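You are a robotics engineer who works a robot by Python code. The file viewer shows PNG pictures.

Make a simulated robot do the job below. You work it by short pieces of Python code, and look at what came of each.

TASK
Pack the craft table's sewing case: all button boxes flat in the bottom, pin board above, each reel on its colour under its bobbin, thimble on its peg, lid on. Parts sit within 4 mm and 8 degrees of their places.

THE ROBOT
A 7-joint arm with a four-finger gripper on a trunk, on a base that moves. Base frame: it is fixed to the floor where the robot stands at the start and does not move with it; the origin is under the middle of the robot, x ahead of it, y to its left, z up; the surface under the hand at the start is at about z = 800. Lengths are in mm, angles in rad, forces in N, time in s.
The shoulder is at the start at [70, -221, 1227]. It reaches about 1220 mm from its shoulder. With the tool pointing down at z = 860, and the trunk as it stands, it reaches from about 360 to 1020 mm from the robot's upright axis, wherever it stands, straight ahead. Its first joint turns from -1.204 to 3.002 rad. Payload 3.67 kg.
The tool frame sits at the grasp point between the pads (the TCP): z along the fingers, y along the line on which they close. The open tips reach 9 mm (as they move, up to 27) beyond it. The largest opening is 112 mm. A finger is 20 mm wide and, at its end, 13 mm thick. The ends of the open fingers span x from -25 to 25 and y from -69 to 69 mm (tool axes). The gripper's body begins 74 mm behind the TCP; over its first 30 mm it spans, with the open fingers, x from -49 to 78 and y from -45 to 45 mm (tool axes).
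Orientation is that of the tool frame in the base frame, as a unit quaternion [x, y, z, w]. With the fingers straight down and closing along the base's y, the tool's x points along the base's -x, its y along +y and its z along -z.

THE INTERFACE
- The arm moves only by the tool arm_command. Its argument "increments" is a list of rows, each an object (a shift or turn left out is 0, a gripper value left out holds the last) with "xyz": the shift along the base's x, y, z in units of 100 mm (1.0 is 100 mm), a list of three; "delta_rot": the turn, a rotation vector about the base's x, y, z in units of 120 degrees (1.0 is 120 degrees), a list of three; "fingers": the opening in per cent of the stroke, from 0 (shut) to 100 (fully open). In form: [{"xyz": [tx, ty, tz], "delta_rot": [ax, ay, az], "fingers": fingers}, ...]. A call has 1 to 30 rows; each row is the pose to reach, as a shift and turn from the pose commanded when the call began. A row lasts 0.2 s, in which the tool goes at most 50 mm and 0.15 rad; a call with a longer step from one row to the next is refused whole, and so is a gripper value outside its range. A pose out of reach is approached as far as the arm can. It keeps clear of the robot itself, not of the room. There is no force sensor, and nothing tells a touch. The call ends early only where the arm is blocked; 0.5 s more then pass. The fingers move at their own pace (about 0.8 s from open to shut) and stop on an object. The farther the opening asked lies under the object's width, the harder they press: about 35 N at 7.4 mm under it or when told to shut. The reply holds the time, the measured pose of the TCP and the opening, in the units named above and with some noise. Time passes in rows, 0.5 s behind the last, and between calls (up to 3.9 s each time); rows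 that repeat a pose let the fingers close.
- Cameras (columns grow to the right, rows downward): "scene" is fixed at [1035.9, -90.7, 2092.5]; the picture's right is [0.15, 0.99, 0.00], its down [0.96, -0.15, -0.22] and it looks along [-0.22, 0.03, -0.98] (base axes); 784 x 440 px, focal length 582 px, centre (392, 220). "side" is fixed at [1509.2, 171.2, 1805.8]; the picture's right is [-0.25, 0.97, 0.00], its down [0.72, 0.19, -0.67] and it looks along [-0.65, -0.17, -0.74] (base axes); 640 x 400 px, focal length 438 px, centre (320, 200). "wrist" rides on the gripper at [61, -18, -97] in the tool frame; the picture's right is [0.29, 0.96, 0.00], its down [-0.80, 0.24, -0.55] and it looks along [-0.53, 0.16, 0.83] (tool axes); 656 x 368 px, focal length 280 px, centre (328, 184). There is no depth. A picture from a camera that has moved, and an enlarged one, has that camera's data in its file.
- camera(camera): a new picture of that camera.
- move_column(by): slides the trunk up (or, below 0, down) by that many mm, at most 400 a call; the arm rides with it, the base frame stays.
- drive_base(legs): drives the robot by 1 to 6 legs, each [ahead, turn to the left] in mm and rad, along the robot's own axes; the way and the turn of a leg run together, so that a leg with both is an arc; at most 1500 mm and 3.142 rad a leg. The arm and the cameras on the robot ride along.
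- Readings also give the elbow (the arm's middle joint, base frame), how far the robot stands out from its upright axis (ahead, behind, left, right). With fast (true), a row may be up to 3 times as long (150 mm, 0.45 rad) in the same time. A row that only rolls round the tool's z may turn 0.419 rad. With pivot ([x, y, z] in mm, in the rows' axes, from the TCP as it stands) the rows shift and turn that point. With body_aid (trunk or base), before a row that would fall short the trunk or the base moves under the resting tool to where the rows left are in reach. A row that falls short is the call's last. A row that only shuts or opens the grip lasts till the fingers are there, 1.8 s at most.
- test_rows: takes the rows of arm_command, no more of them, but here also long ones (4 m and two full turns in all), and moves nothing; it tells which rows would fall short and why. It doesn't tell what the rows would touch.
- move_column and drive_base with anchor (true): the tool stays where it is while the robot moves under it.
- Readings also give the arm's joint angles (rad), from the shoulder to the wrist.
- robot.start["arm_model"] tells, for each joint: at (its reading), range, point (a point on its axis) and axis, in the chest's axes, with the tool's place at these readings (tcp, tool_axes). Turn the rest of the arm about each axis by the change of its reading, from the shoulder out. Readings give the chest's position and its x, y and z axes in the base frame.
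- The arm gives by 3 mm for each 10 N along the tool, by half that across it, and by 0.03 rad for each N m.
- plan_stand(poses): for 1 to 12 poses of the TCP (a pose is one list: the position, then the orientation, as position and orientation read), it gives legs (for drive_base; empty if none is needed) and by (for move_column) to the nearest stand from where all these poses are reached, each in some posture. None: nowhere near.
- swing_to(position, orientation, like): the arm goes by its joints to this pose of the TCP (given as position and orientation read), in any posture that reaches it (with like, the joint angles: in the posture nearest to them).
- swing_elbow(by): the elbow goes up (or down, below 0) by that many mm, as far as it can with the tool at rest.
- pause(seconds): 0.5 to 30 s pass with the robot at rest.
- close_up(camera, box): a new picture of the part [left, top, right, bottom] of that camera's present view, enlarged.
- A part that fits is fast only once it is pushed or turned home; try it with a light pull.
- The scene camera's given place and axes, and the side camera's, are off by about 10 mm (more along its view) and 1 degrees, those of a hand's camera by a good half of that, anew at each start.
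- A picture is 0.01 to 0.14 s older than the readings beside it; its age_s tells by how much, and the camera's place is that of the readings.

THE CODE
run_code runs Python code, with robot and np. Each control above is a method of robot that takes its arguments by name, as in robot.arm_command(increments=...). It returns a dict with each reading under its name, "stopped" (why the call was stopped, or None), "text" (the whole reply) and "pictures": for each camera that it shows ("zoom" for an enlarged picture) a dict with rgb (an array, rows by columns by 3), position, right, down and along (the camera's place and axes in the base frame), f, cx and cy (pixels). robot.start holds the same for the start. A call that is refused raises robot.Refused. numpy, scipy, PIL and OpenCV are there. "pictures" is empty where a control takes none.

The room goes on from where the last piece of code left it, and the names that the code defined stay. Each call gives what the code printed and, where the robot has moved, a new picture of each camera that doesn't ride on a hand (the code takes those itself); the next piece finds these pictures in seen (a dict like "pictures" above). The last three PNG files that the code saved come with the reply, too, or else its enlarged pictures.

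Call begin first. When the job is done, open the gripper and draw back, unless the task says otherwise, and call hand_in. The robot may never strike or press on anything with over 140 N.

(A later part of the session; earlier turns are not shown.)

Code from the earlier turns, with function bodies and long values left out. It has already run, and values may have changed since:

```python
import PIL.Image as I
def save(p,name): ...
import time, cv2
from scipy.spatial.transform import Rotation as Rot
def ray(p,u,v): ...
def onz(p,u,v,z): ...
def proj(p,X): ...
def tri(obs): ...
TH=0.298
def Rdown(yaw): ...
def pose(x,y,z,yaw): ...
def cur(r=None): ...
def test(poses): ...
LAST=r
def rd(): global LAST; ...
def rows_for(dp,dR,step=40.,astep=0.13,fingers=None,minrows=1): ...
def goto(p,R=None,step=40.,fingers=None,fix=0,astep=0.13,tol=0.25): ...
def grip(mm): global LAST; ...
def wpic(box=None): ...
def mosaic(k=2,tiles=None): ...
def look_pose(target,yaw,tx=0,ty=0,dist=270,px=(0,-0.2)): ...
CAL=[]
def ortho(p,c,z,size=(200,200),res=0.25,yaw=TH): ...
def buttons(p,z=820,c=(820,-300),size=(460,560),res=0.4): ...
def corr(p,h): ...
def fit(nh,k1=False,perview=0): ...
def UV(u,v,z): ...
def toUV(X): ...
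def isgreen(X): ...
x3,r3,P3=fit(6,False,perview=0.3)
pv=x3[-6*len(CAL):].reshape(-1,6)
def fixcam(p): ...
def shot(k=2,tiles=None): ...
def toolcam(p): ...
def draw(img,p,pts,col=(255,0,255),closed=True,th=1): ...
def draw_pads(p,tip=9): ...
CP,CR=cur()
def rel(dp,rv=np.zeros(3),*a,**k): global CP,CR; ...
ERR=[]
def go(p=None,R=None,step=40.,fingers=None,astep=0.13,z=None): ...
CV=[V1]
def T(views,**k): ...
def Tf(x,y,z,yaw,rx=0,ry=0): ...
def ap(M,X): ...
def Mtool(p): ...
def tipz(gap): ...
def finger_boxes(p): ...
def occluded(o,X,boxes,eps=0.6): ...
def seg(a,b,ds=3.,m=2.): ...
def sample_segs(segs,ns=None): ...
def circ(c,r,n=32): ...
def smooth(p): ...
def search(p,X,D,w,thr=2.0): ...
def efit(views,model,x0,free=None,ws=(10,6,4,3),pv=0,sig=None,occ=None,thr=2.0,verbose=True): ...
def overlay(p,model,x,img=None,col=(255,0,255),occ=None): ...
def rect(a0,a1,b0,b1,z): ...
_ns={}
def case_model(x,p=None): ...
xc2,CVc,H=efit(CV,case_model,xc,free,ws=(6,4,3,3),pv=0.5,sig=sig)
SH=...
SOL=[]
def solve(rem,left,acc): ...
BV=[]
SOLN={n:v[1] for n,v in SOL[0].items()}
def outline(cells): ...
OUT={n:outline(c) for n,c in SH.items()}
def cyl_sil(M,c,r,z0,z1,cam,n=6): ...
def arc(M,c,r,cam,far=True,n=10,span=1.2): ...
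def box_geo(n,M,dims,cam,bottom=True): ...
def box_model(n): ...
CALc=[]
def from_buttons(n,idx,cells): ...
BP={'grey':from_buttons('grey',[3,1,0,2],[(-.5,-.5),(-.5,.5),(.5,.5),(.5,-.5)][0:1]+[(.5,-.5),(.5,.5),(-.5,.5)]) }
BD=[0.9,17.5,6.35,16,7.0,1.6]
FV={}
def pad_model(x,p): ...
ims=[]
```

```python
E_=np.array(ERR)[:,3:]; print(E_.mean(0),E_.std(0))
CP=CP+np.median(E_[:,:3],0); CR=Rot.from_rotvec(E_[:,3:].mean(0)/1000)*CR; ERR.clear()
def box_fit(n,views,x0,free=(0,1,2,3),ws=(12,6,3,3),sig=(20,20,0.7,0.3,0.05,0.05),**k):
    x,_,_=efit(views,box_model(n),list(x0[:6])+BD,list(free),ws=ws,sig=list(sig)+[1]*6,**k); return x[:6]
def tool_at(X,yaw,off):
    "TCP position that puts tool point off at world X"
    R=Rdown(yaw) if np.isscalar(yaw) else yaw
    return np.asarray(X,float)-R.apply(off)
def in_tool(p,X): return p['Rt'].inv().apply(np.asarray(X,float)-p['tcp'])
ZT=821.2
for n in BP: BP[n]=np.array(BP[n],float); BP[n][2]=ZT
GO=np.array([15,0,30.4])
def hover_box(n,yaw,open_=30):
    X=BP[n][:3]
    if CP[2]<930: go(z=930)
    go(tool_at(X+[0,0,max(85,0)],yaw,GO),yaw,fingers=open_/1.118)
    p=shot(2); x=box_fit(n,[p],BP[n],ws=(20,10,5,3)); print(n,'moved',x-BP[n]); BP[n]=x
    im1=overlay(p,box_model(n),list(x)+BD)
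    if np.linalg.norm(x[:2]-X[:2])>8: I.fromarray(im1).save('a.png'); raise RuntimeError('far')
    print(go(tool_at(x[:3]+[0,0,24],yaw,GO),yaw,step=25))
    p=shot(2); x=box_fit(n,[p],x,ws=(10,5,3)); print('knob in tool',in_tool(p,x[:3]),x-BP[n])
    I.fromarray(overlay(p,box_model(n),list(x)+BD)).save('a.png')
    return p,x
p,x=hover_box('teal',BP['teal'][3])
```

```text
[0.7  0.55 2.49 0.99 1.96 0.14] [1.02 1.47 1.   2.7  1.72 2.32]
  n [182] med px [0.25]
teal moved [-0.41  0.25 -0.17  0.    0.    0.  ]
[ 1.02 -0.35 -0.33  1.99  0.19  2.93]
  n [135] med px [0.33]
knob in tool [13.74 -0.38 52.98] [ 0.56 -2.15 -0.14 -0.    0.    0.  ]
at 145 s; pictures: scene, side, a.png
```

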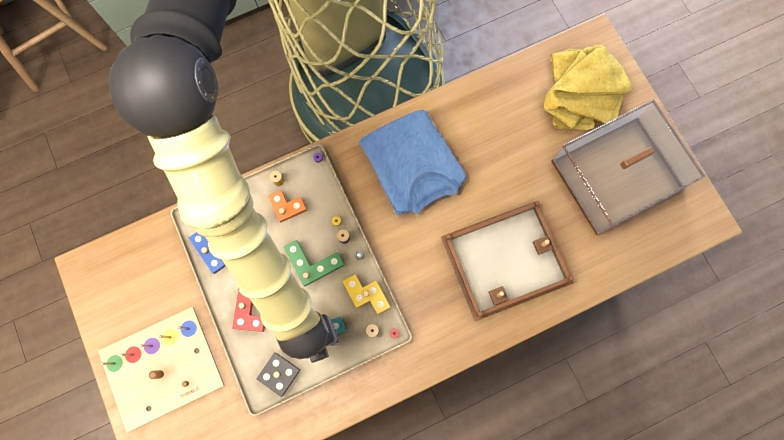

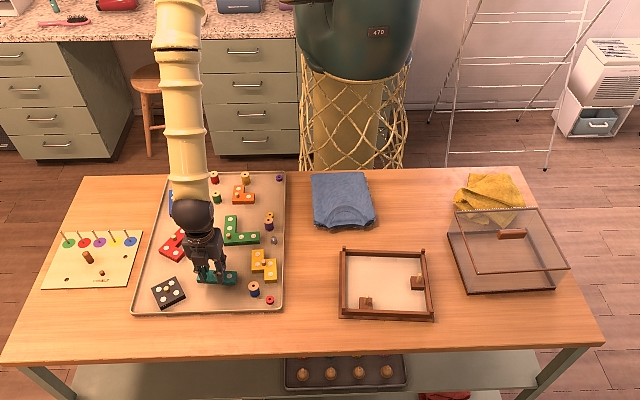

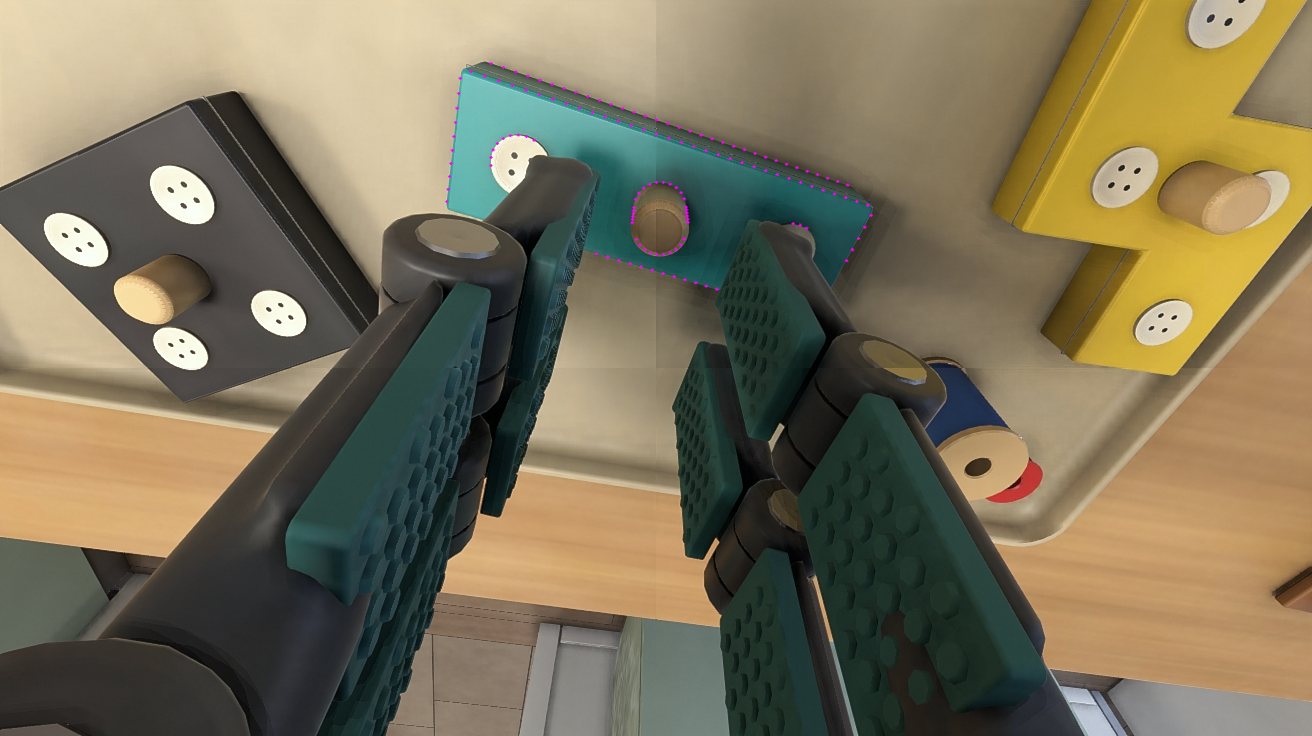

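```python
def held_fit(n,p,G0,ws=(12,6,3,3),**k):
    "box pose in the upright tool frame (x,y,z,yaw,rx,ry), camera-only"
    t=upcam(p); x,_,_=efit([t],box_model(n),list(G0)+BD,range(6),ws=ws,sig=[3,3,3,.1,.1,.1]+[1]*6,**k); return x[:6],t
R0=Rot.from_quat([0,1,0,0])
def upcam(p):
    "the picture's camera in a frame at the TCP that is upright when the tool points down (yaw 0)"
    t=toolcam(p); q=dict(t)
    for k in ('position','right','down','along'): q[k]=R0.apply(t[k])
    q['Rt']=R0; q['tcp']=np.zeros(3); return q
def yaw_of(R): return (R*R0.inv()).as_euler('zyx')[0]
def take_box(n,p,x):
    k=in_tool(p,x[:3]); G0=np.r_[R0.apply(GO),x[3]-yaw_of(p['Rt']),0,0]
    print(go(CP+CR.apply(k-GO),step=8))
    print('gap',grip(5)); rd(); print('gap',LAST['finger_gap'])
    print(go(CP+[0,0,12],step=6))
    p=shot(2); G,t=held_fit(n,p,G0); print('G',G[:3],np.round(G[3:]*1000,1),'was',np.round(G0[3]*1000,1),LAST['finger_gap'])
    I.fromarray(overlay(t,box_model(n),list(G)+BD)).save('a.png')
    return G
G=take_box('teal',p,x)
save(robot.close_up(camera='side',box=[180,230,260,295])['pictures']['zoom'],'b.png')
```

```text
[ 0.11 -0.72  0.46  1.8   2.18  2.93]
gap 13.3
gap 13.3
[-0.29 -0.92 -1.24  3.79  2.38  2.93]
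  n [128] med px [0.29]
G [-14.73  -0.24 -31.43] [ -5.1 -16.2   1.8] was -1.5 13.3
at 150 s; pictures: scene, side, a.png, b.png
```

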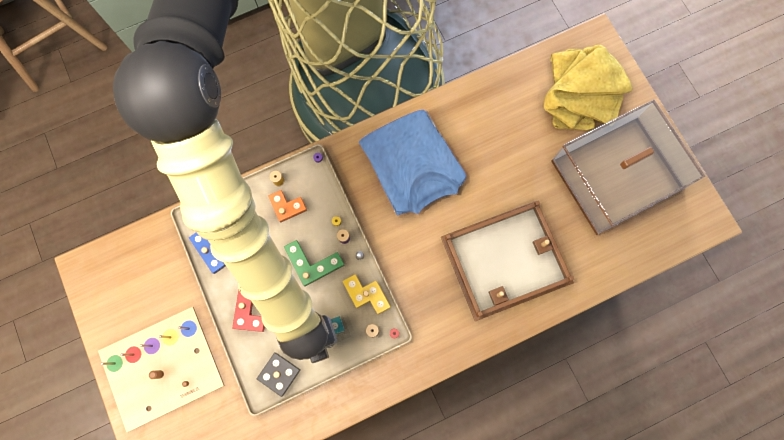

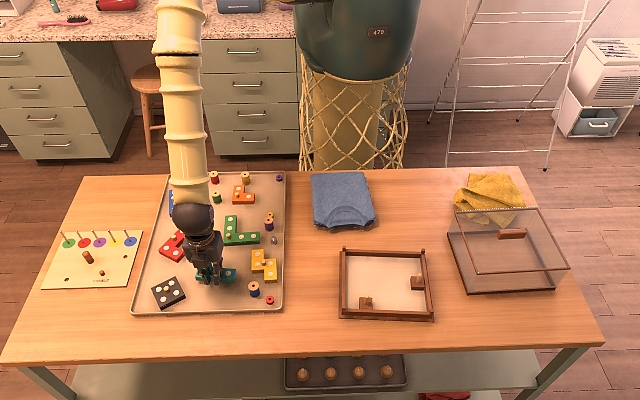

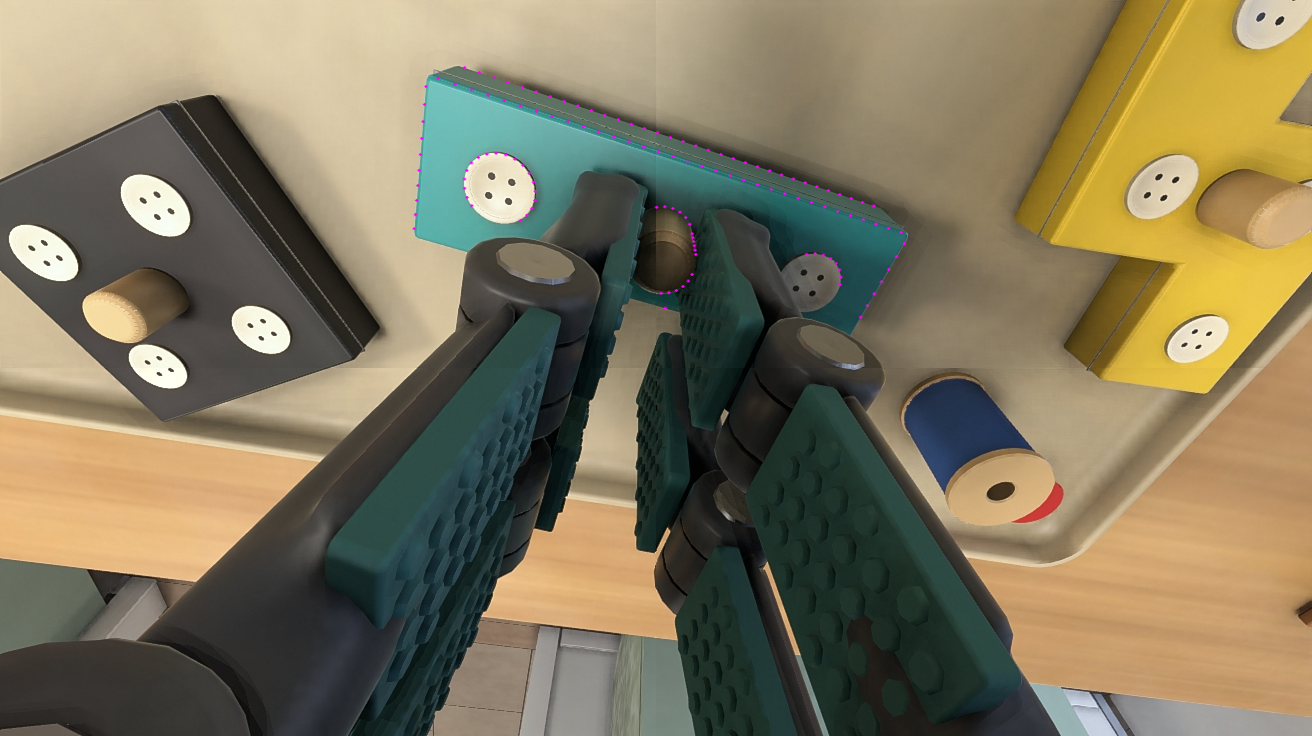

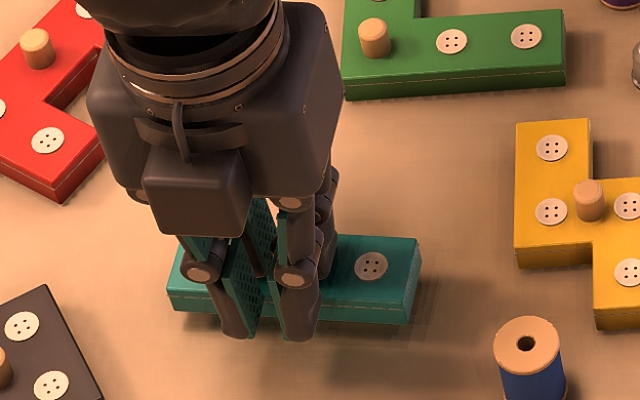

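```python
CD=dict(A=86,Bh=103,t=8.3,zw=20,zp=35,zb=18,hb=16.3,zd=50,rd=5,pl=16,zpl=-1.5)
DOW=[(68,-51),(0,85)]
PLACED={}
def case_geo(M,d,cam,placed=True):
    A,Bh,t,zw,zp,zb,hb,zd,rd_,pl,zpl=d
    S=rect(-A,A,-Bh,Bh,0)+rect(-A,A,-Bh,Bh,zw); B=[];Xs=[];Ds=[]
    for s in (-1,1):
        S+=[((s*(A+t),-Bh,zw),(s*(A+t),Bh,zw)),((-A,s*(Bh+t),zw),(A,s*(Bh+t),zw))]
        B+=[(M,[min(s*A,s*(A+t)),-Bh-t,-5],[max(s*A,s*(A+t)),Bh+t,zw]),(M,[-A-t,min(s*Bh,s*(Bh+t)),-5],[A+t,max(s*Bh,s*(Bh+t)),zw])]
        for s2 in (-1,1):
            aa=sorted([s*A,s*(A+t)]);bb=sorted([s2*Bh,s2*(Bh+t)]); S+=rect(*aa,*bb,zp); B.append((M,[aa[0],bb[0],zw],[aa[1],bb[1],zp]))
    for a,b in DOW:
        S+=rect(a-hb,a+hb,b-hb,b+hb,zb)+rect(a-hb,a+hb,b-hb,b+hb,0); B+=[(M,[a-hb,b-hb,0],[a+hb,b+hb,zb]),(M,[a-rd_*.68,b-rd_*.68,zb],[a+rd_*.68,b+rd_*.68,zd])]
        X,D=cyl_sil(M,(a,b),rd_,zb+2,zd-8,cam,8); Xs.append(X);Ds.append(D)
    X,D,_ns['case2']=sample_segs(S,_ns.get('case2'))
    X=ap(M,np.vstack([X]+Xs)); D=np.vstack([D]+Ds)@M[:3,:3].T
    if placed:
        for n,q in PLACED.items():
            a,b,c=box_geo(n,M@Tf(*q),BD,cam,False); X=np.vstack([X,a]);D=np.vstack([D,b]);B+=c
    return X,D,B
def case_m(x,p): return case_geo(Tf(*x[:6]),x[6:],p['position'])
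x0=[xc2[0],xc2[1],807.3,xc2[2],0,0]+list(CD.values())
xx,CVc,H=efit(CV,case_m,x0,[0,1,2,3,6,7,8,9,10,11,12,14],ws=(5,3,3),pv=0.3,sig=[3,3,3,.05,1,1]+[1]*11)
print(xx[:6],dict(zip(CD,np.round(xx[6:],2)))); print(H)
CDv=list(xx[6:]); CASE=xx[:6].copy()
def M6(M):
    R=Rot.from_matrix(M[:3,:3]); z=R.apply([0,0,1]); ax=np.cross([0,0,1],z); s=np.linalg.norm(ax); rv=ax/max(s,1e-12)*np.arcsin(s)
    return np.r_[M[:3,3],(Rot.from_rotvec(rv).inv()*R).as_rotvec()[2],rv[:2]]
def slot(n,dz=0):
    k,(a,b)=SOLN[n]; return Tf((a-2)*34,(b-2.5)*34,18+dz,[0,1,2,-1][k]*np.pi/2)
def Mup(pos,R):
    M=np.eye(4); M[:3,:3]=(R*R0.inv()).as_matrix(); M[:3,3]=pos; return M
def split(M): return M[:3,3].copy(),Rot.from_matrix(M[:3,:3])*R0
def carry_box(n,G,dz=26):
    M=Tf(*CASE)@slot(n,dz)@np.linalg.inv(Tf(*G)); pos,R=split(M); print('tool yaw',yaw_of(R))
    go(z=945); print(go([pos[0],pos[1],945],R,step=30,astep=0.1)); print(go(pos,R,step=15))
def see_box(n,G,show=True,ws=(12,6,3,3)):
    p=shot(2); G,t=held_fit(n,p,G,ws=(6,3,3),verbose=False); Mt=Mup(p['tcp'],p['Rt']); Mb=Mt@Tf(*G)
    occ=box_geo(n,Mb,BD,p['position'])[2]
    x,_,_=efit([p],case_m,list(CASE)+CDv,range(6),ws=ws,sig=[3,3,1.5,.01,.004,.004]+[1]*11,occ=occ)
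    E=M6(np.linalg.inv(Tf(*x[:6]))@Mb); e=E-M6(slot(n)); e[3]=(e[3]+np.pi)%(2*np.pi)-np.pi
    print('G',G[:3],np.round(G[3:]*1000,1),'| case seen',x[:3]-CASE[:3],np.round((x[3:6]-CASE[3:])*1000,1),'| box-slot',e[:3],np.round(e[3:]*1000,1))
    if show:
        img=overlay(p,case_m,x,occ=occ,col=(0,255,0)); I.fromarray(overlay(t,box_model(n),list(G)+BD,img)).save('a.png')
    return G,E,e
def steer(E,Mgoal,G,step=6,tilt=1.0):
    "move so that the held part goes from pose E (case frame) to Mgoal (case frame)"
    g=M6(Mgoal); g[4:]=E[4:]*(1-tilt)+g[4:]*tilt
    Mc=Tf(*CASE); Mb=Mup(CP,CR)@Tf(*G); Mb2=Mb@np.linalg.inv(Tf(*E))@Tf(*g)
    pos,R=split(Mb2@np.linalg.inv(Tf(*G))); assert np.linalg.norm((pos-CP)[:2])<8
    return go(pos,R,step=step,astep=0.03)
carry_box('teal',G); G,E,e=see_box('teal',G)
```

```text
n [819, 792, 678, 667] med px [0.31, 0.36, 0.28, 0.25]
[861.12 180.25 807.06   0.22   0.     0.  ] {'A': np.float64(85.77), 'Bh': np.float64(102.82), 't': np.float64(8.41), 'zw': np.float64(19.96), 'zp': np.float64(34.84), 'zb': np.float64(17.69), 'hb': np.float64(16.18), 'zd': np.float64(50.0), 'rd': np.float64(5.04), 'pl': np.float64(16.0), 'zpl': np.float64(-1.5)}
[[-1.45 -4.47  0.39  0.41 -0.7   0.24]
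 [-0.33  1.45 -1.23  0.27  0.78 -0.45]
 [ 0.9   0.62 -1.65 -0.45  0.34 -0.1 ]
 [-1.94 -0.32  1.12 -0.96  0.65  0.26]]
tool yaw 0.2209603200473163
[-0.22 -0.93 -1.1  -3.13  7.71 -2.47]
[-0.22 -0.83 -1.12 -2.03 -2.25 -0.56]
  n [287] med px [0.37]
G [-14.87  -0.3  -31.47] [ -3.6 -11.5  -8.3] | case seen [-0.36  0.22 -1.24] [2.7 5.1 1.6] | box-slot [-1.26 -1.58 25.73] [ -0.5  -3.  -12.9]
at 160 s; pictures: scene, side, a.png
```

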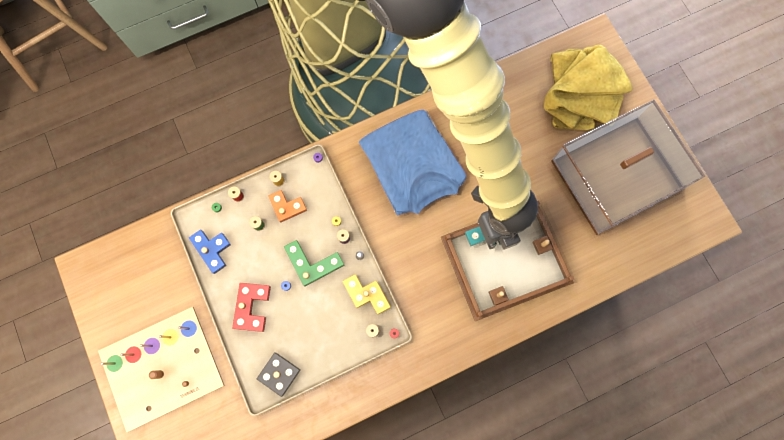

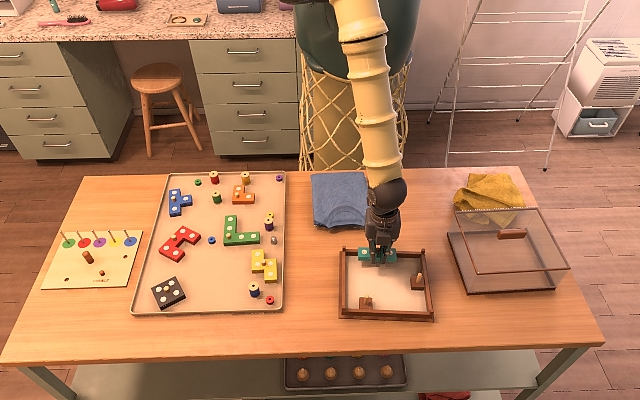

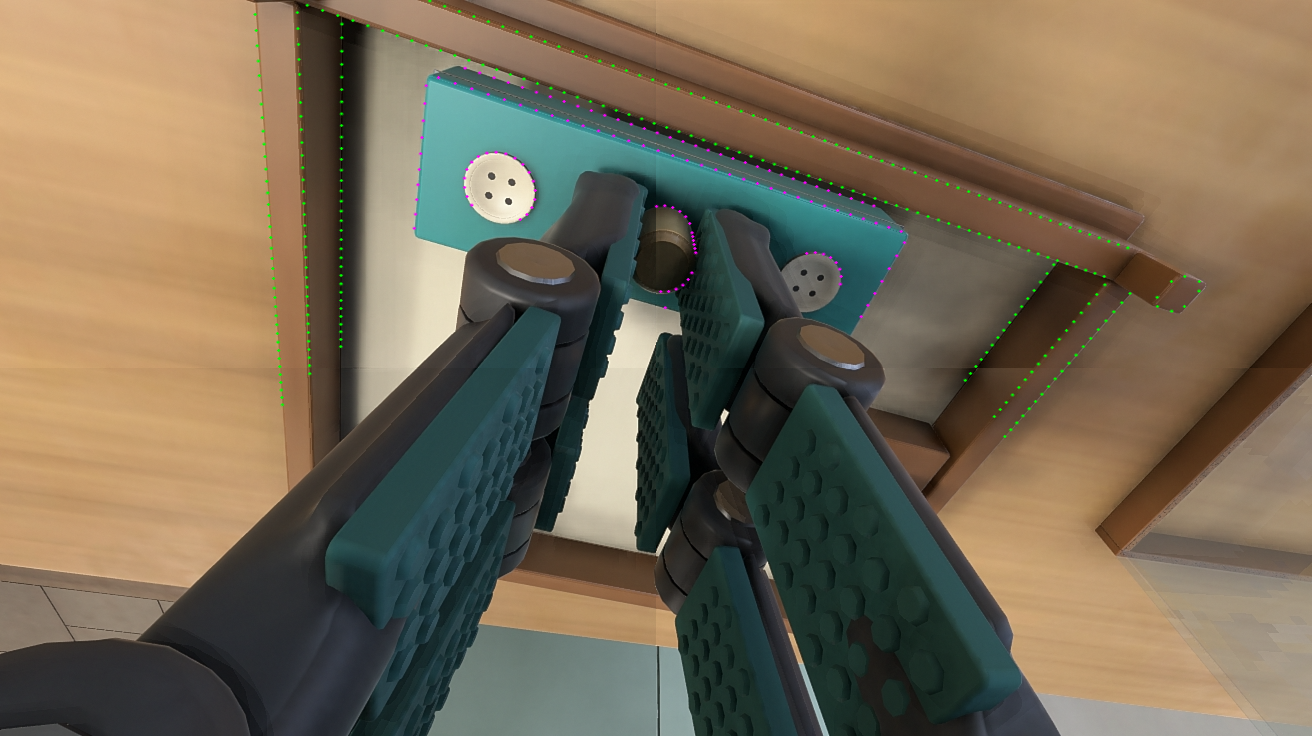

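```python
def finger_boxes(p):
    if 'Rt' not in p: return []
    g=p['gap']/2; t=tipz(p['gap']); M=Mtool(p); B=[]; ex=max(0,g-15)*0.15
    def bx(x0,x1,y0,y1,z0,z1):
        for s in (-1,1):
            ys=sorted([s*y0,s*y1]); B.append((M,[x0,ys[0],z0],[x1,ys[1],z1]))
    for a,b in ((3.8,26.3),(-26.3,-3.8)): bx(a,b,g-0.7,g+14.5,t-30,t+1)
    bx(-27.5,27.5,g,g+15,t-52,t-30)
    bx(-28,28,g+1.5,g+21+ex,t-68,t-49)
    bx(-27,27,min(g+2,g*0.4+8),g+18.5+ex,-75,t-64)
    return B
print(steer(E,slot('teal',22.5),G,tilt=0.5)); G,E,e=see_box('teal',G)
```

```text
[ 0.2  -2.47 -0.4  -0.99 -0.71 -1.07]
  n [362] med px [0.36]
G [-14.86  -0.29 -31.43] [ -3.8 -11.9  -8. ] | case seen [ 1.12  0.97 -0.76] [ 0.5  3.8 -1.4] | box-slot [ 0.09 -0.98 22.96] [-0.6  0.  -3.2]
at 161 s; pictures: scene, side, a.png
```

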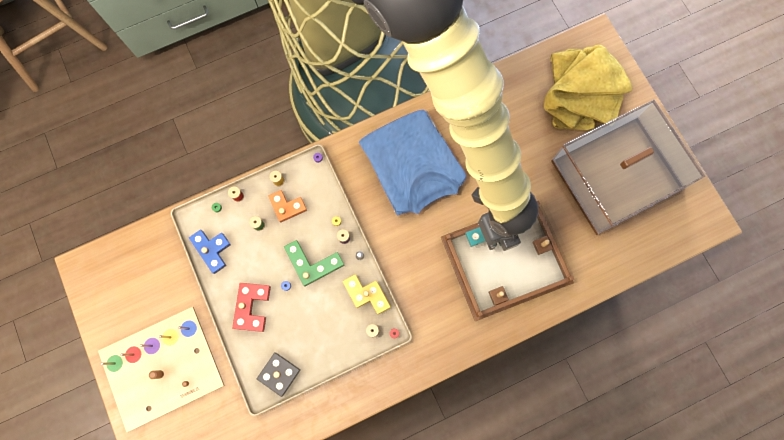

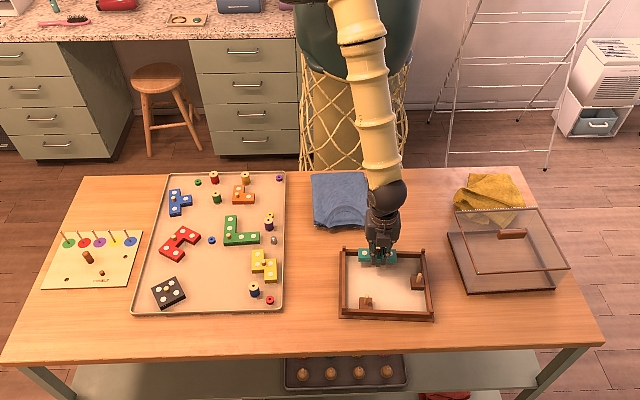

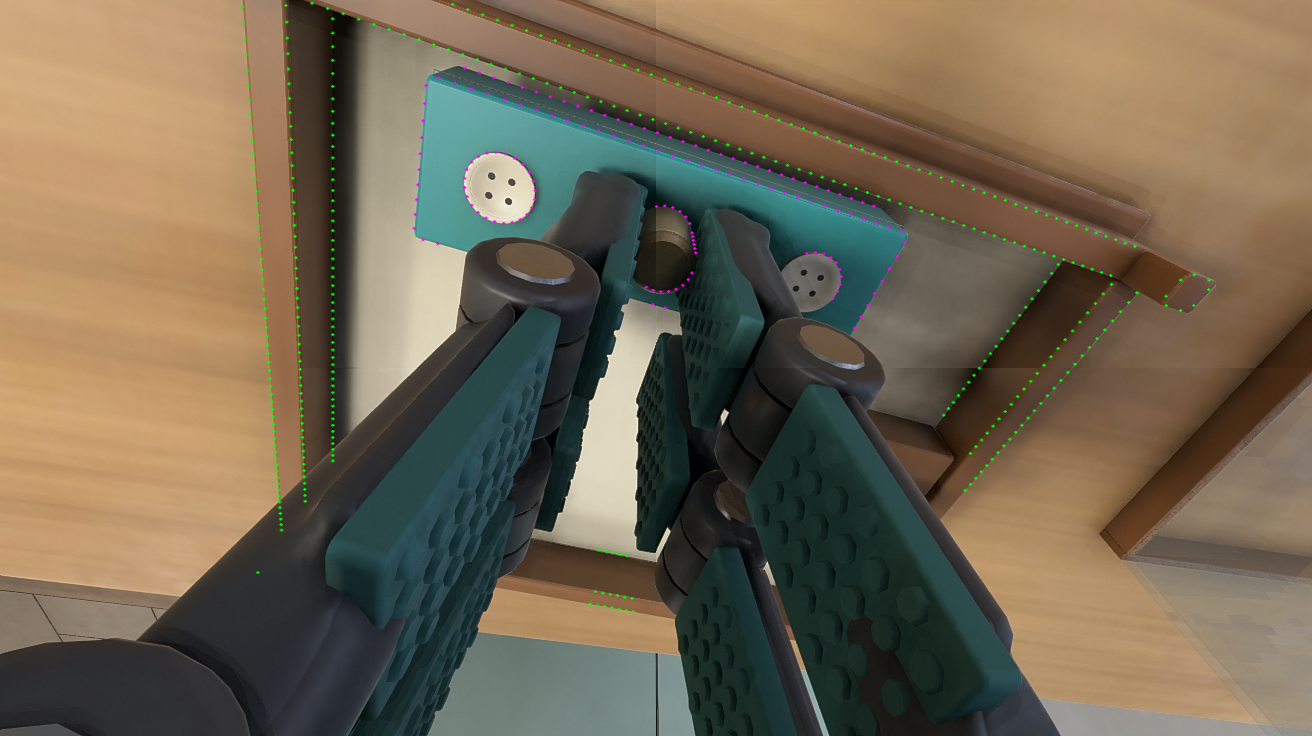

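```python
FM13=np.zeros((736,1312),np.uint8)
cv2.fillPoly(FM13,[np.array([(578,172),(600,168),(650,187),(640,270),(630,310),(607,380),(592,410),(557,532),(535,537),(517,574),(500,580),(482,625),(427,736),(0,736),(0,645),(60,636),(140,634),(453,326),(460,280),(468,246),(545,233),(568,208)]),
 np.array([(701,208),(740,210),(772,228),(774,255),(800,316),(850,323),(885,358),(887,385),(874,408),(1014,630),(1024,685),(1062,736),(673,736),(673,620),(653,580),(658,554),(635,552),(633,400),(658,333),(680,333),(676,290)])],1)
FM13=cv2.dilate(FM13,np.ones((7,7),np.uint8))
_fb=finger_boxes; _search=search
def usemask(p): return 'Rt' in p and 11.5<p['gap']<14.5 and p['rgb'].shape[0]==736
def finger_boxes(p): return [] if usemask(p) else _fb(p)
def search(p,X,D,w,thr=2.0):
    q,n,ok,b=_search(p,X,D,w,thr)
    if usemask(p):
        for uv in (q,proj(p,X)):
            ij=np.clip(np.nan_to_num(uv),0,[1311,735]).astype(int); ok&=FM13[ij[:,1],ij[:,0]]==0
    return q,n,ok,b
_ov=overlay
def overlay(p,model,x,img=None,col=(255,0,255),occ=None):
    base=p['rgb'] if img is None else img.copy(); o=_ov(p,model,x,img,col,occ)
    if usemask(p): o[FM13>0]=base[FM13>0]
    return o
print(steer(E,slot('teal',10),G,tilt=0)); G,E,e=see_box('teal',G)
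print(steer(E,slot('teal',3),G,tilt=0,step=3)); G,E,e=see_box('teal',G)
```

```text
[ 0.42 -0.69 -0.25 -0.99 -0.71 -1.66]
  n [423] med px [0.39]
G [-14.84  -0.33 -31.37] [ -3.   -7.4 -25.6] | case seen [-0.22  0.45 -1.88] [ 3.1  7.7 -0.7] | box-slot [-0.33  1.57 10.22] [ -0.7   2.3 -20.5]
[-0.03 -1.3  -0.31 -0.97 -0.7  -2.4 ]
  n [423] med px [0.43]
G [-14.78  -0.34 -31.37] [ -3.5  -6.3 -40.3] | case seen [ 1.49 -1.51  0.1 ] [ 1.6  3.5 -1.3] | box-slot [ 0.75 -0.15  3.49] [ -1.2   4.2 -35.4]
at 166 s; pictures: scene, side, a.png
```

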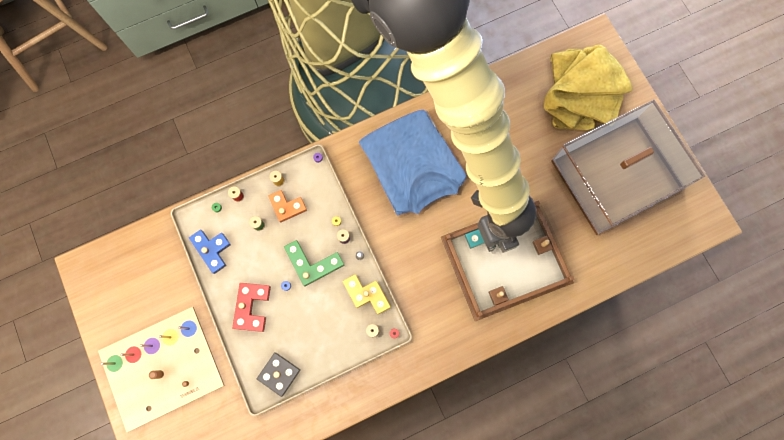

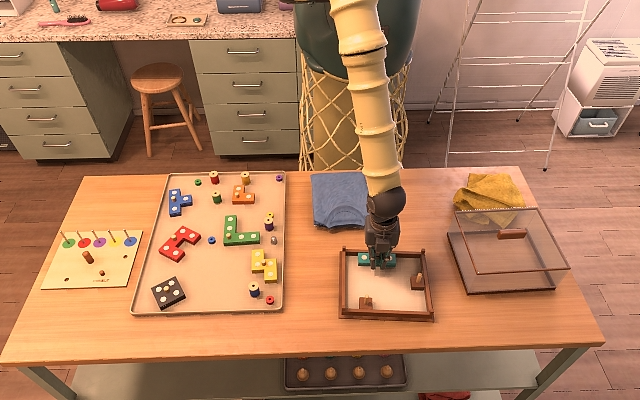

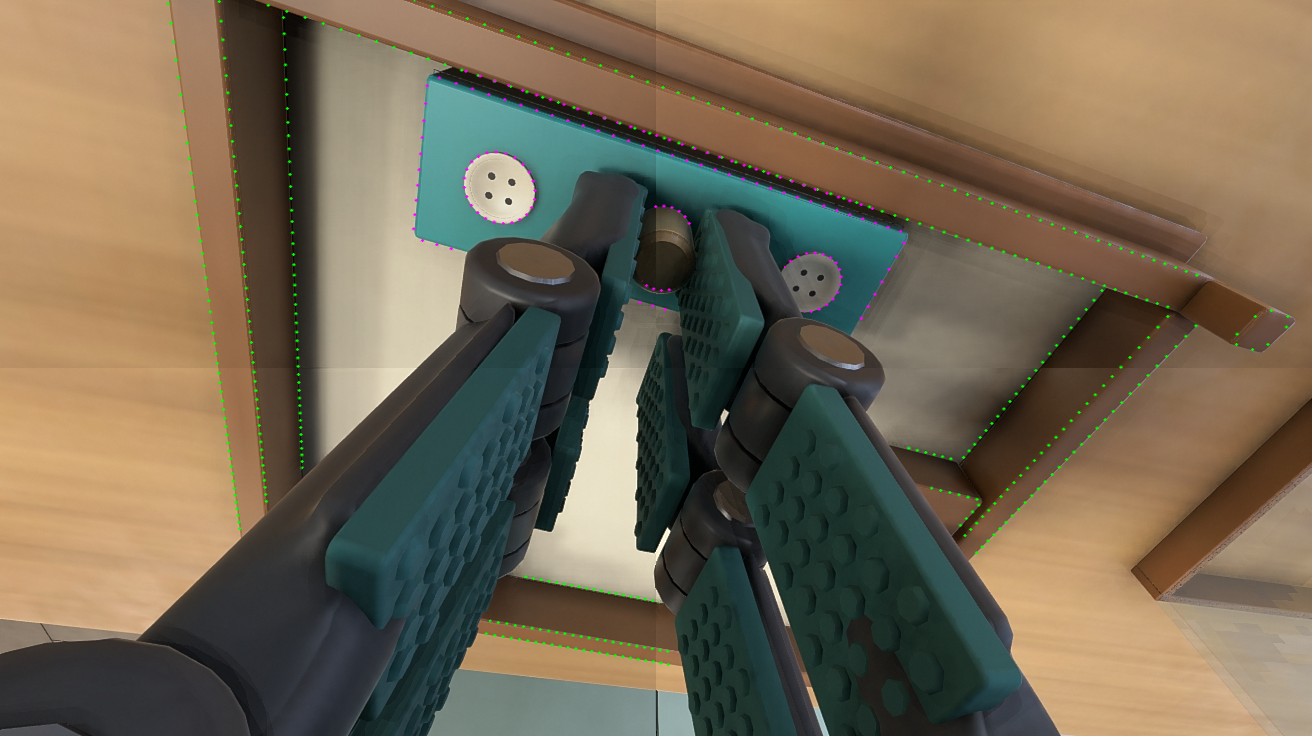

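```python
def box_model(n,bottom=True):
    return lambda x,p: box_geo(n,Tf(*x[:6]),x[6:12],p['position'],bottom)
def held_fit(n,p,G0,ws=(12,6,3,3),bottom=True,free=range(6),**k):
    t=upcam(p); x,_,_=efit([t],box_model(n,bottom),list(G0)+BD,free,ws=ws,sig=[3,3,3,.1,.02,.02]+[1]*6,**k); return x[:6],t
def shift_case(d,step=3):
    return go(CP+Tf(*CASE)[:3,:3]@np.array(d,float),step=step)
def survey(new=None,E=None,show=True,move=True):
    "look at the case from above, fit case and all placed boxes"
    global CASE
    if move:
        go(z=max(CP[2],935)); 
        p_,R=look_pose(ap(Tf(*CASE),[0,0,15]),CASE[3]-0.288,0,0.3,270,(0,-0.08)); go(p_,R,fingers=100)
    p=shot(2)
    if new: PLACED[new]=np.r_[E[0],E[1],18,E[3],0,0]
    x,_,_=efit([p],case_m,list(CASE)+CDv,range(6),ws=(10,5,3,3),sig=[3,3,1.5,.01,.004,.004]+[1]*11)
    ns=list(PLACED); y0=np.r_[x[:6],np.concatenate([PLACED[n][[0,1,3]] for n in ns])]
    def m(y,p):
        for i,n in enumerate(ns): PLACED[n][[0,1,3]]=y[6+3*i:9+3*i]
        return case_geo(Tf(*y[:6]),CDv,p['position'])
    y,_,_=efit([p],m,y0,ws=(4,2.5,2.5),sig=[3,3,1.5,.01,.004,.004]+[2,2,.05]*len(ns)); m(y,p)
    print('case',y[:3]-CASE[:3],np.round((y[3:6]-CASE[3:])*1000,1))
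    for n in ns:
        e=PLACED[n]-M6(slot(n)); print(n,e[:2],np.round(((e[3]+np.pi)%(2*np.pi)-np.pi)*1000,1))
    if show: I.fromarray(overlay(p,m,y)[:620,300:1020]).resize((1080,930)).save('b.png')
    return p,y
print(shift_case([-0.45,0.05,-3.7],2)); print(grip(23)); rd(); print(go(CP+[0,0,30],step=10))
p,y=survey('teal',E)
```

```text
[-0.68 -0.15  0.99 -3.19  1.08 -4.36]
23.1
[ 0.52 -1.25  0.19 -3.19  1.08 -4.36]
  n [1029] med px [0.45]
  n [994] med px [0.33]
case [-0.47  1.46 -0.39] [-0.7  0.5  1. ]
teal [-0.08 -0.04] 4.3
at 175 s; pictures: scene, side, b.png
```

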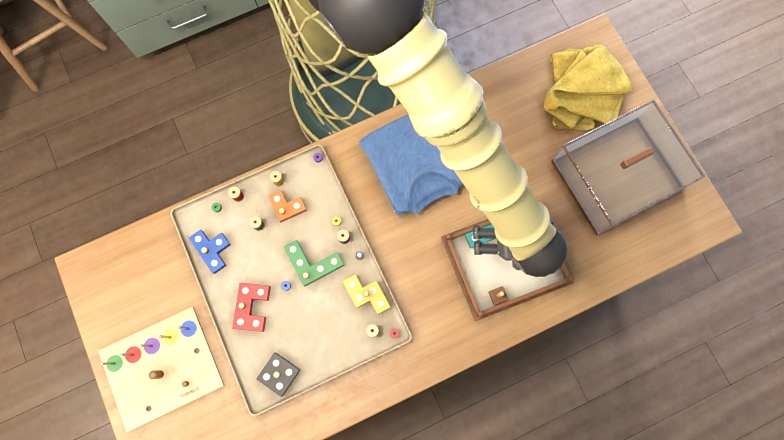

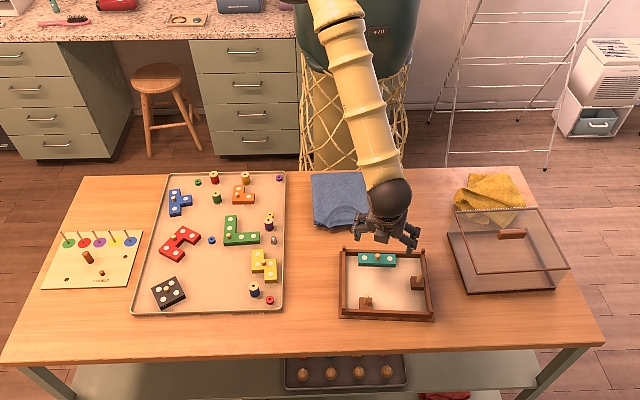

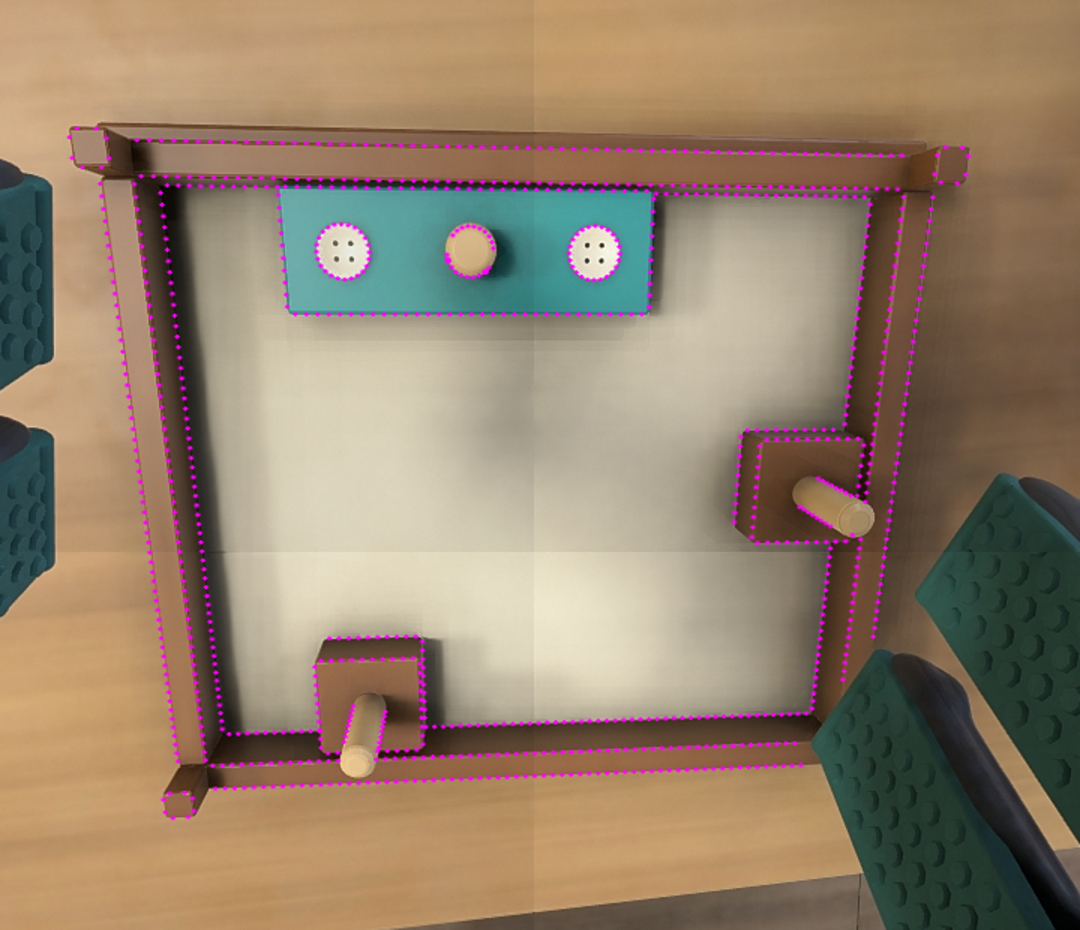

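```python
def see_box(n,G,show=True,ws=(12,6,3,3),refit=False):
    p=shot(2); G2,t=held_fit(n,p,G,ws=(6,3,3),verbose=False,bottom=False,free=range(6) if refit else (0,1,2,3))
    Mt=Mup(p['tcp'],p['Rt']); Mb=Mt@Tf(*G2)
    occ=box_geo(n,Mb,BD,p['position'])[2]
    x,_,_=efit([p],case_m,list(CASE)+CDv,range(6),ws=ws,sig=[3,3,1.5,.01,.004,.004]+[1]*11,occ=occ)
    E=M6(np.linalg.inv(Tf(*x[:6]))@Mb); e=E-M6(slot(n)); e[3]=(e[3]+np.pi)%(2*np.pi)-np.pi
    print('dG',(G2-G)[:3],np.round((G2-G)[3:]*1000,1),'| case seen',x[:3]-CASE[:3],np.round((x[3:6]-CASE[3:])*1000,1),'| box-slot',e[:3],np.round(e[3:]*1000,1))
    if show:
        img=overlay(p,case_m,x,occ=occ,col=(0,255,0)); I.fromarray(overlay(t,box_model(n,False),list(G2)+BD,img)).save('a.png')
    return G2,E,e
def steer(E,Mgoal,G,step=6,tilt=0.,gain=1.,hop=0):
    g=M6(Mgoal); g[3]=E[3]+(g[3]-E[3]+np.pi)%(2*np.pi)-np.pi
    g[4:]=E[4:]*(1-tilt)+g[4:]*tilt; g[[0,1,3]]=E[[0,1,3]]+gain*(g[[0,1,3]]-E[[0,1,3]])
    Mb=Mup(CP,CR)@Tf(*G); Mb2=Mb@np.linalg.inv(Tf(*E))@Tf(*g)
    pos,R=split(Mb2@np.linalg.inv(Tf(*G))); assert np.linalg.norm((pos-CP)[:2])<8
    if hop:
        rel(pos+[0,0,hop]-CP,(R*CR.inv()).as_rotvec(),step=8)
    return go(pos,R,step=step,astep=0.03)
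def align_box(n,G,off=(0,0),tol=0.45,dz=22):
    goal=Tf(off[0],off[1],0,0)@slot(n,dz)
    G,E,e=see_box(n,G)
    for i in range(5):
        if np.abs(e[:2]-off).max()<tol and abs(e[3])<0.005 and e[2]<dz+1.5: break
        steer(E,goal,G,tilt=0.5 if i==0 else 0,gain=1 if i==0 else 0.8,hop=12,step=4); G,E,e=see_box(n,G)
    return G,E,e
def fetch(n,dyaw=0):
    p,x=hover_box(n,BP[n][3]+dyaw); G=take_box(n,p,x)
    assert 11<LAST['finger_gap']<15 and np.abs(G[4:]).max()<0.06
    carry_box(n,G,27); return G
go(R=CASE[3],z=990)
G=fetch('blue'); G,E,e=align_box('blue',G)
```

```text
n [187] med px [0.29]
blue moved [-0.15 -0.81 -0.24  0.    0.    0.  ]
[ 0.08 -0.78  0.44  3.4   2.91 -5.94]
  n [157] med px [0.31]
knob in tool [14.19  0.76 54.01] [ 0.11  1.39  0.36 -0.    0.    0.  ]
[-0.07 -0.93  0.15  3.4   2.91 -5.94]
gap 13.3
gap 13.3
[-1.07 -0.13 -0.25  3.88  0.97  0.36]
  n [109] med px [0.27]
G [-15.15  -0.43 -30.19] [ -2.1 -12.2   8.4] was 7.5 13.3
tool yaw 0.2180266865958175
[-0.05  0.18 -1.4   0.85  1.1  -1.52]
[-0.25 -0.82 -1.38  0.85  1.1  -1.52]
  n [531] med px [0.67]
dG [ 0.    0.07 -0.16] [1.9 0.  0. ] | case seen [-0.23  1.08 -1.06] [-0.1  1.3 -0.3] | box-slot [-0.38 -1.33 27.5 ] [1.7 0.8 3.2]
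  n [548] med px [0.63]
dG [ 0.    0.   -0.01] [-0.1  0.   0. ] | case seen [-0.54  1.45 -0.91] [-1.3  0.1 -2.2] | box-slot [-0.7  -0.22 21.85] [1.8 0.4 4.1]
  n [538] med px [0.64]
dG [-0.01 -0.01  0.03] [-0.1  0.   0. ] | case seen [ 0.83 -0.12 -0.29] [-1.   0.4 -1.8] | box-slot [ 0.42 -0.18 22.14] [1.1 0.8 2.8]
at 208 s; pictures: scene, side, a.png
```

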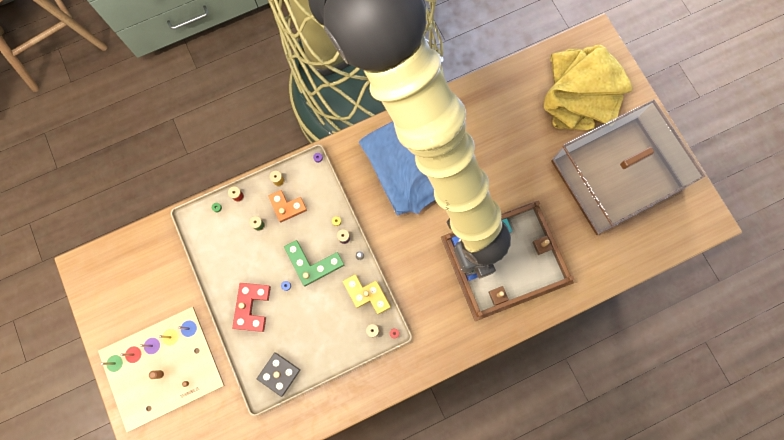

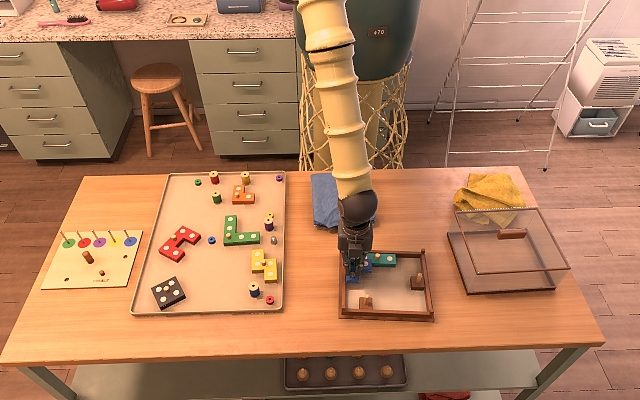

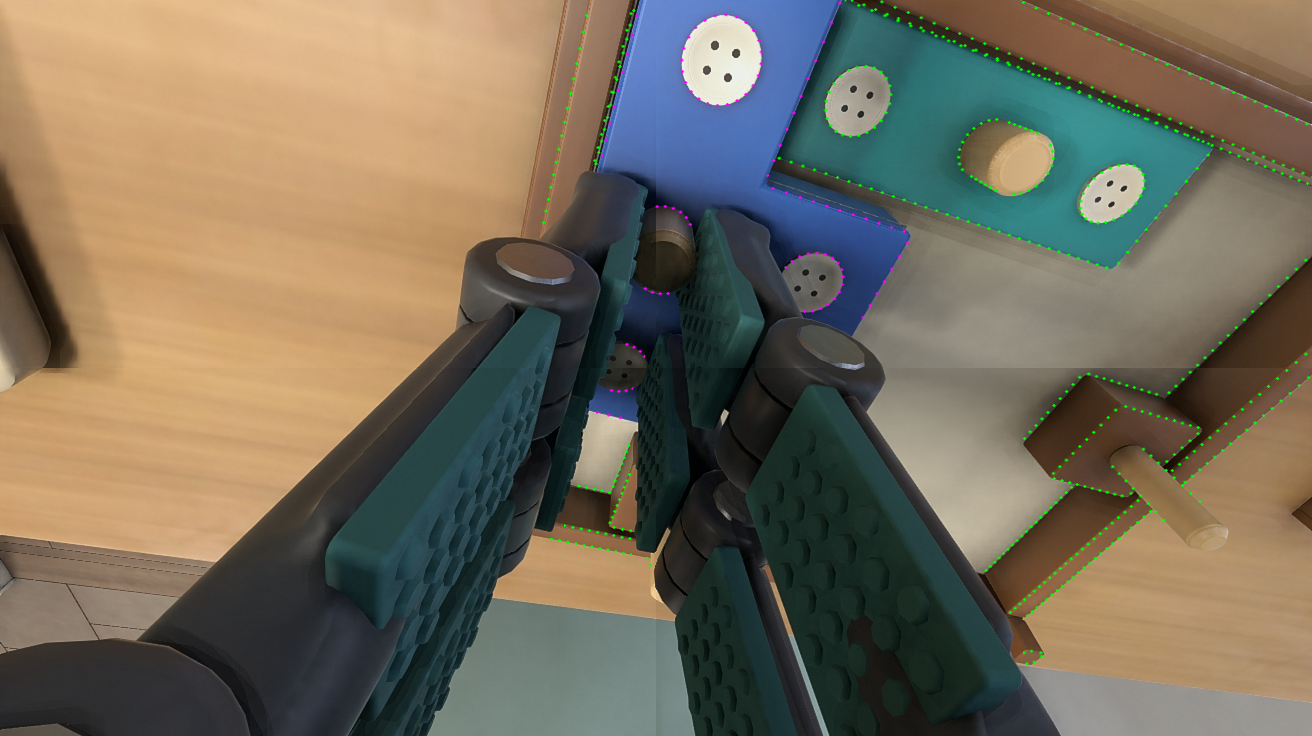

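```python
def seat_box(n,G,E,e,off=(0,0),open_=22):
    for dz in (13,3):
        steer(E,Tf(off[0],off[1],0,0)@slot(n,dz),G,gain=0.35,step=2.5); G0=G; G,E,e=see_box(n,G)
        if abs(e[2]-dz)>1.8 or np.abs((G-G0)[:3]).max()>0.8: raise RuntimeError('contact?')
    steer(E,Tf(off[0],off[1],0,0)@slot(n,-0.3),G,gain=0.35,step=2); G,E,e=see_box(n,G)
    print(grip(open_)); rd(); go(CP+[0,0,36],step=10)
    return survey(n,E)
p,y=seat_box('blue',G,E,e)
```

```text
n [521] med px [0.72]
dG [ 0.    0.   -0.01] [-0.1  0.   0. ] | case seen [ 0.42  0.56 -0.73] [ 0.  -0.2 -0.1] | box-slot [ 0.35 -0.29 12.51] [1.  0.7 2.5]
  n [516] med px [0.75]
dG [-0.   -0.03  0.05] [-0.7  0.   0. ] | case seen [ 0.26  0.92 -0.3 ] [-1.6  0.3 -2.4] | box-slot [-0.02 -0.14  3.75] [1.4 0.4 3.9]
  n [508] med px [0.75]
dG [ 0.01  0.02 -0.17] [-0.3  0.   0. ] | case seen [-0.6  0.2 -1.4] [ 0.4 -0.9  0.8] | box-slot [-0.31  0.68 -0.08] [-0.   0.1  2.5]
21.7
  n [1163] med px [0.29]
  n [1162] med px [0.27]
case [-0.43  0.3  -1.72] [-1.6  2.4 -0.8]
teal [-0.16  0.14] 1.6
blue [-0.33  0.71] -2.6
at 223 s; pictures: scene, side, a.png, b.png
```

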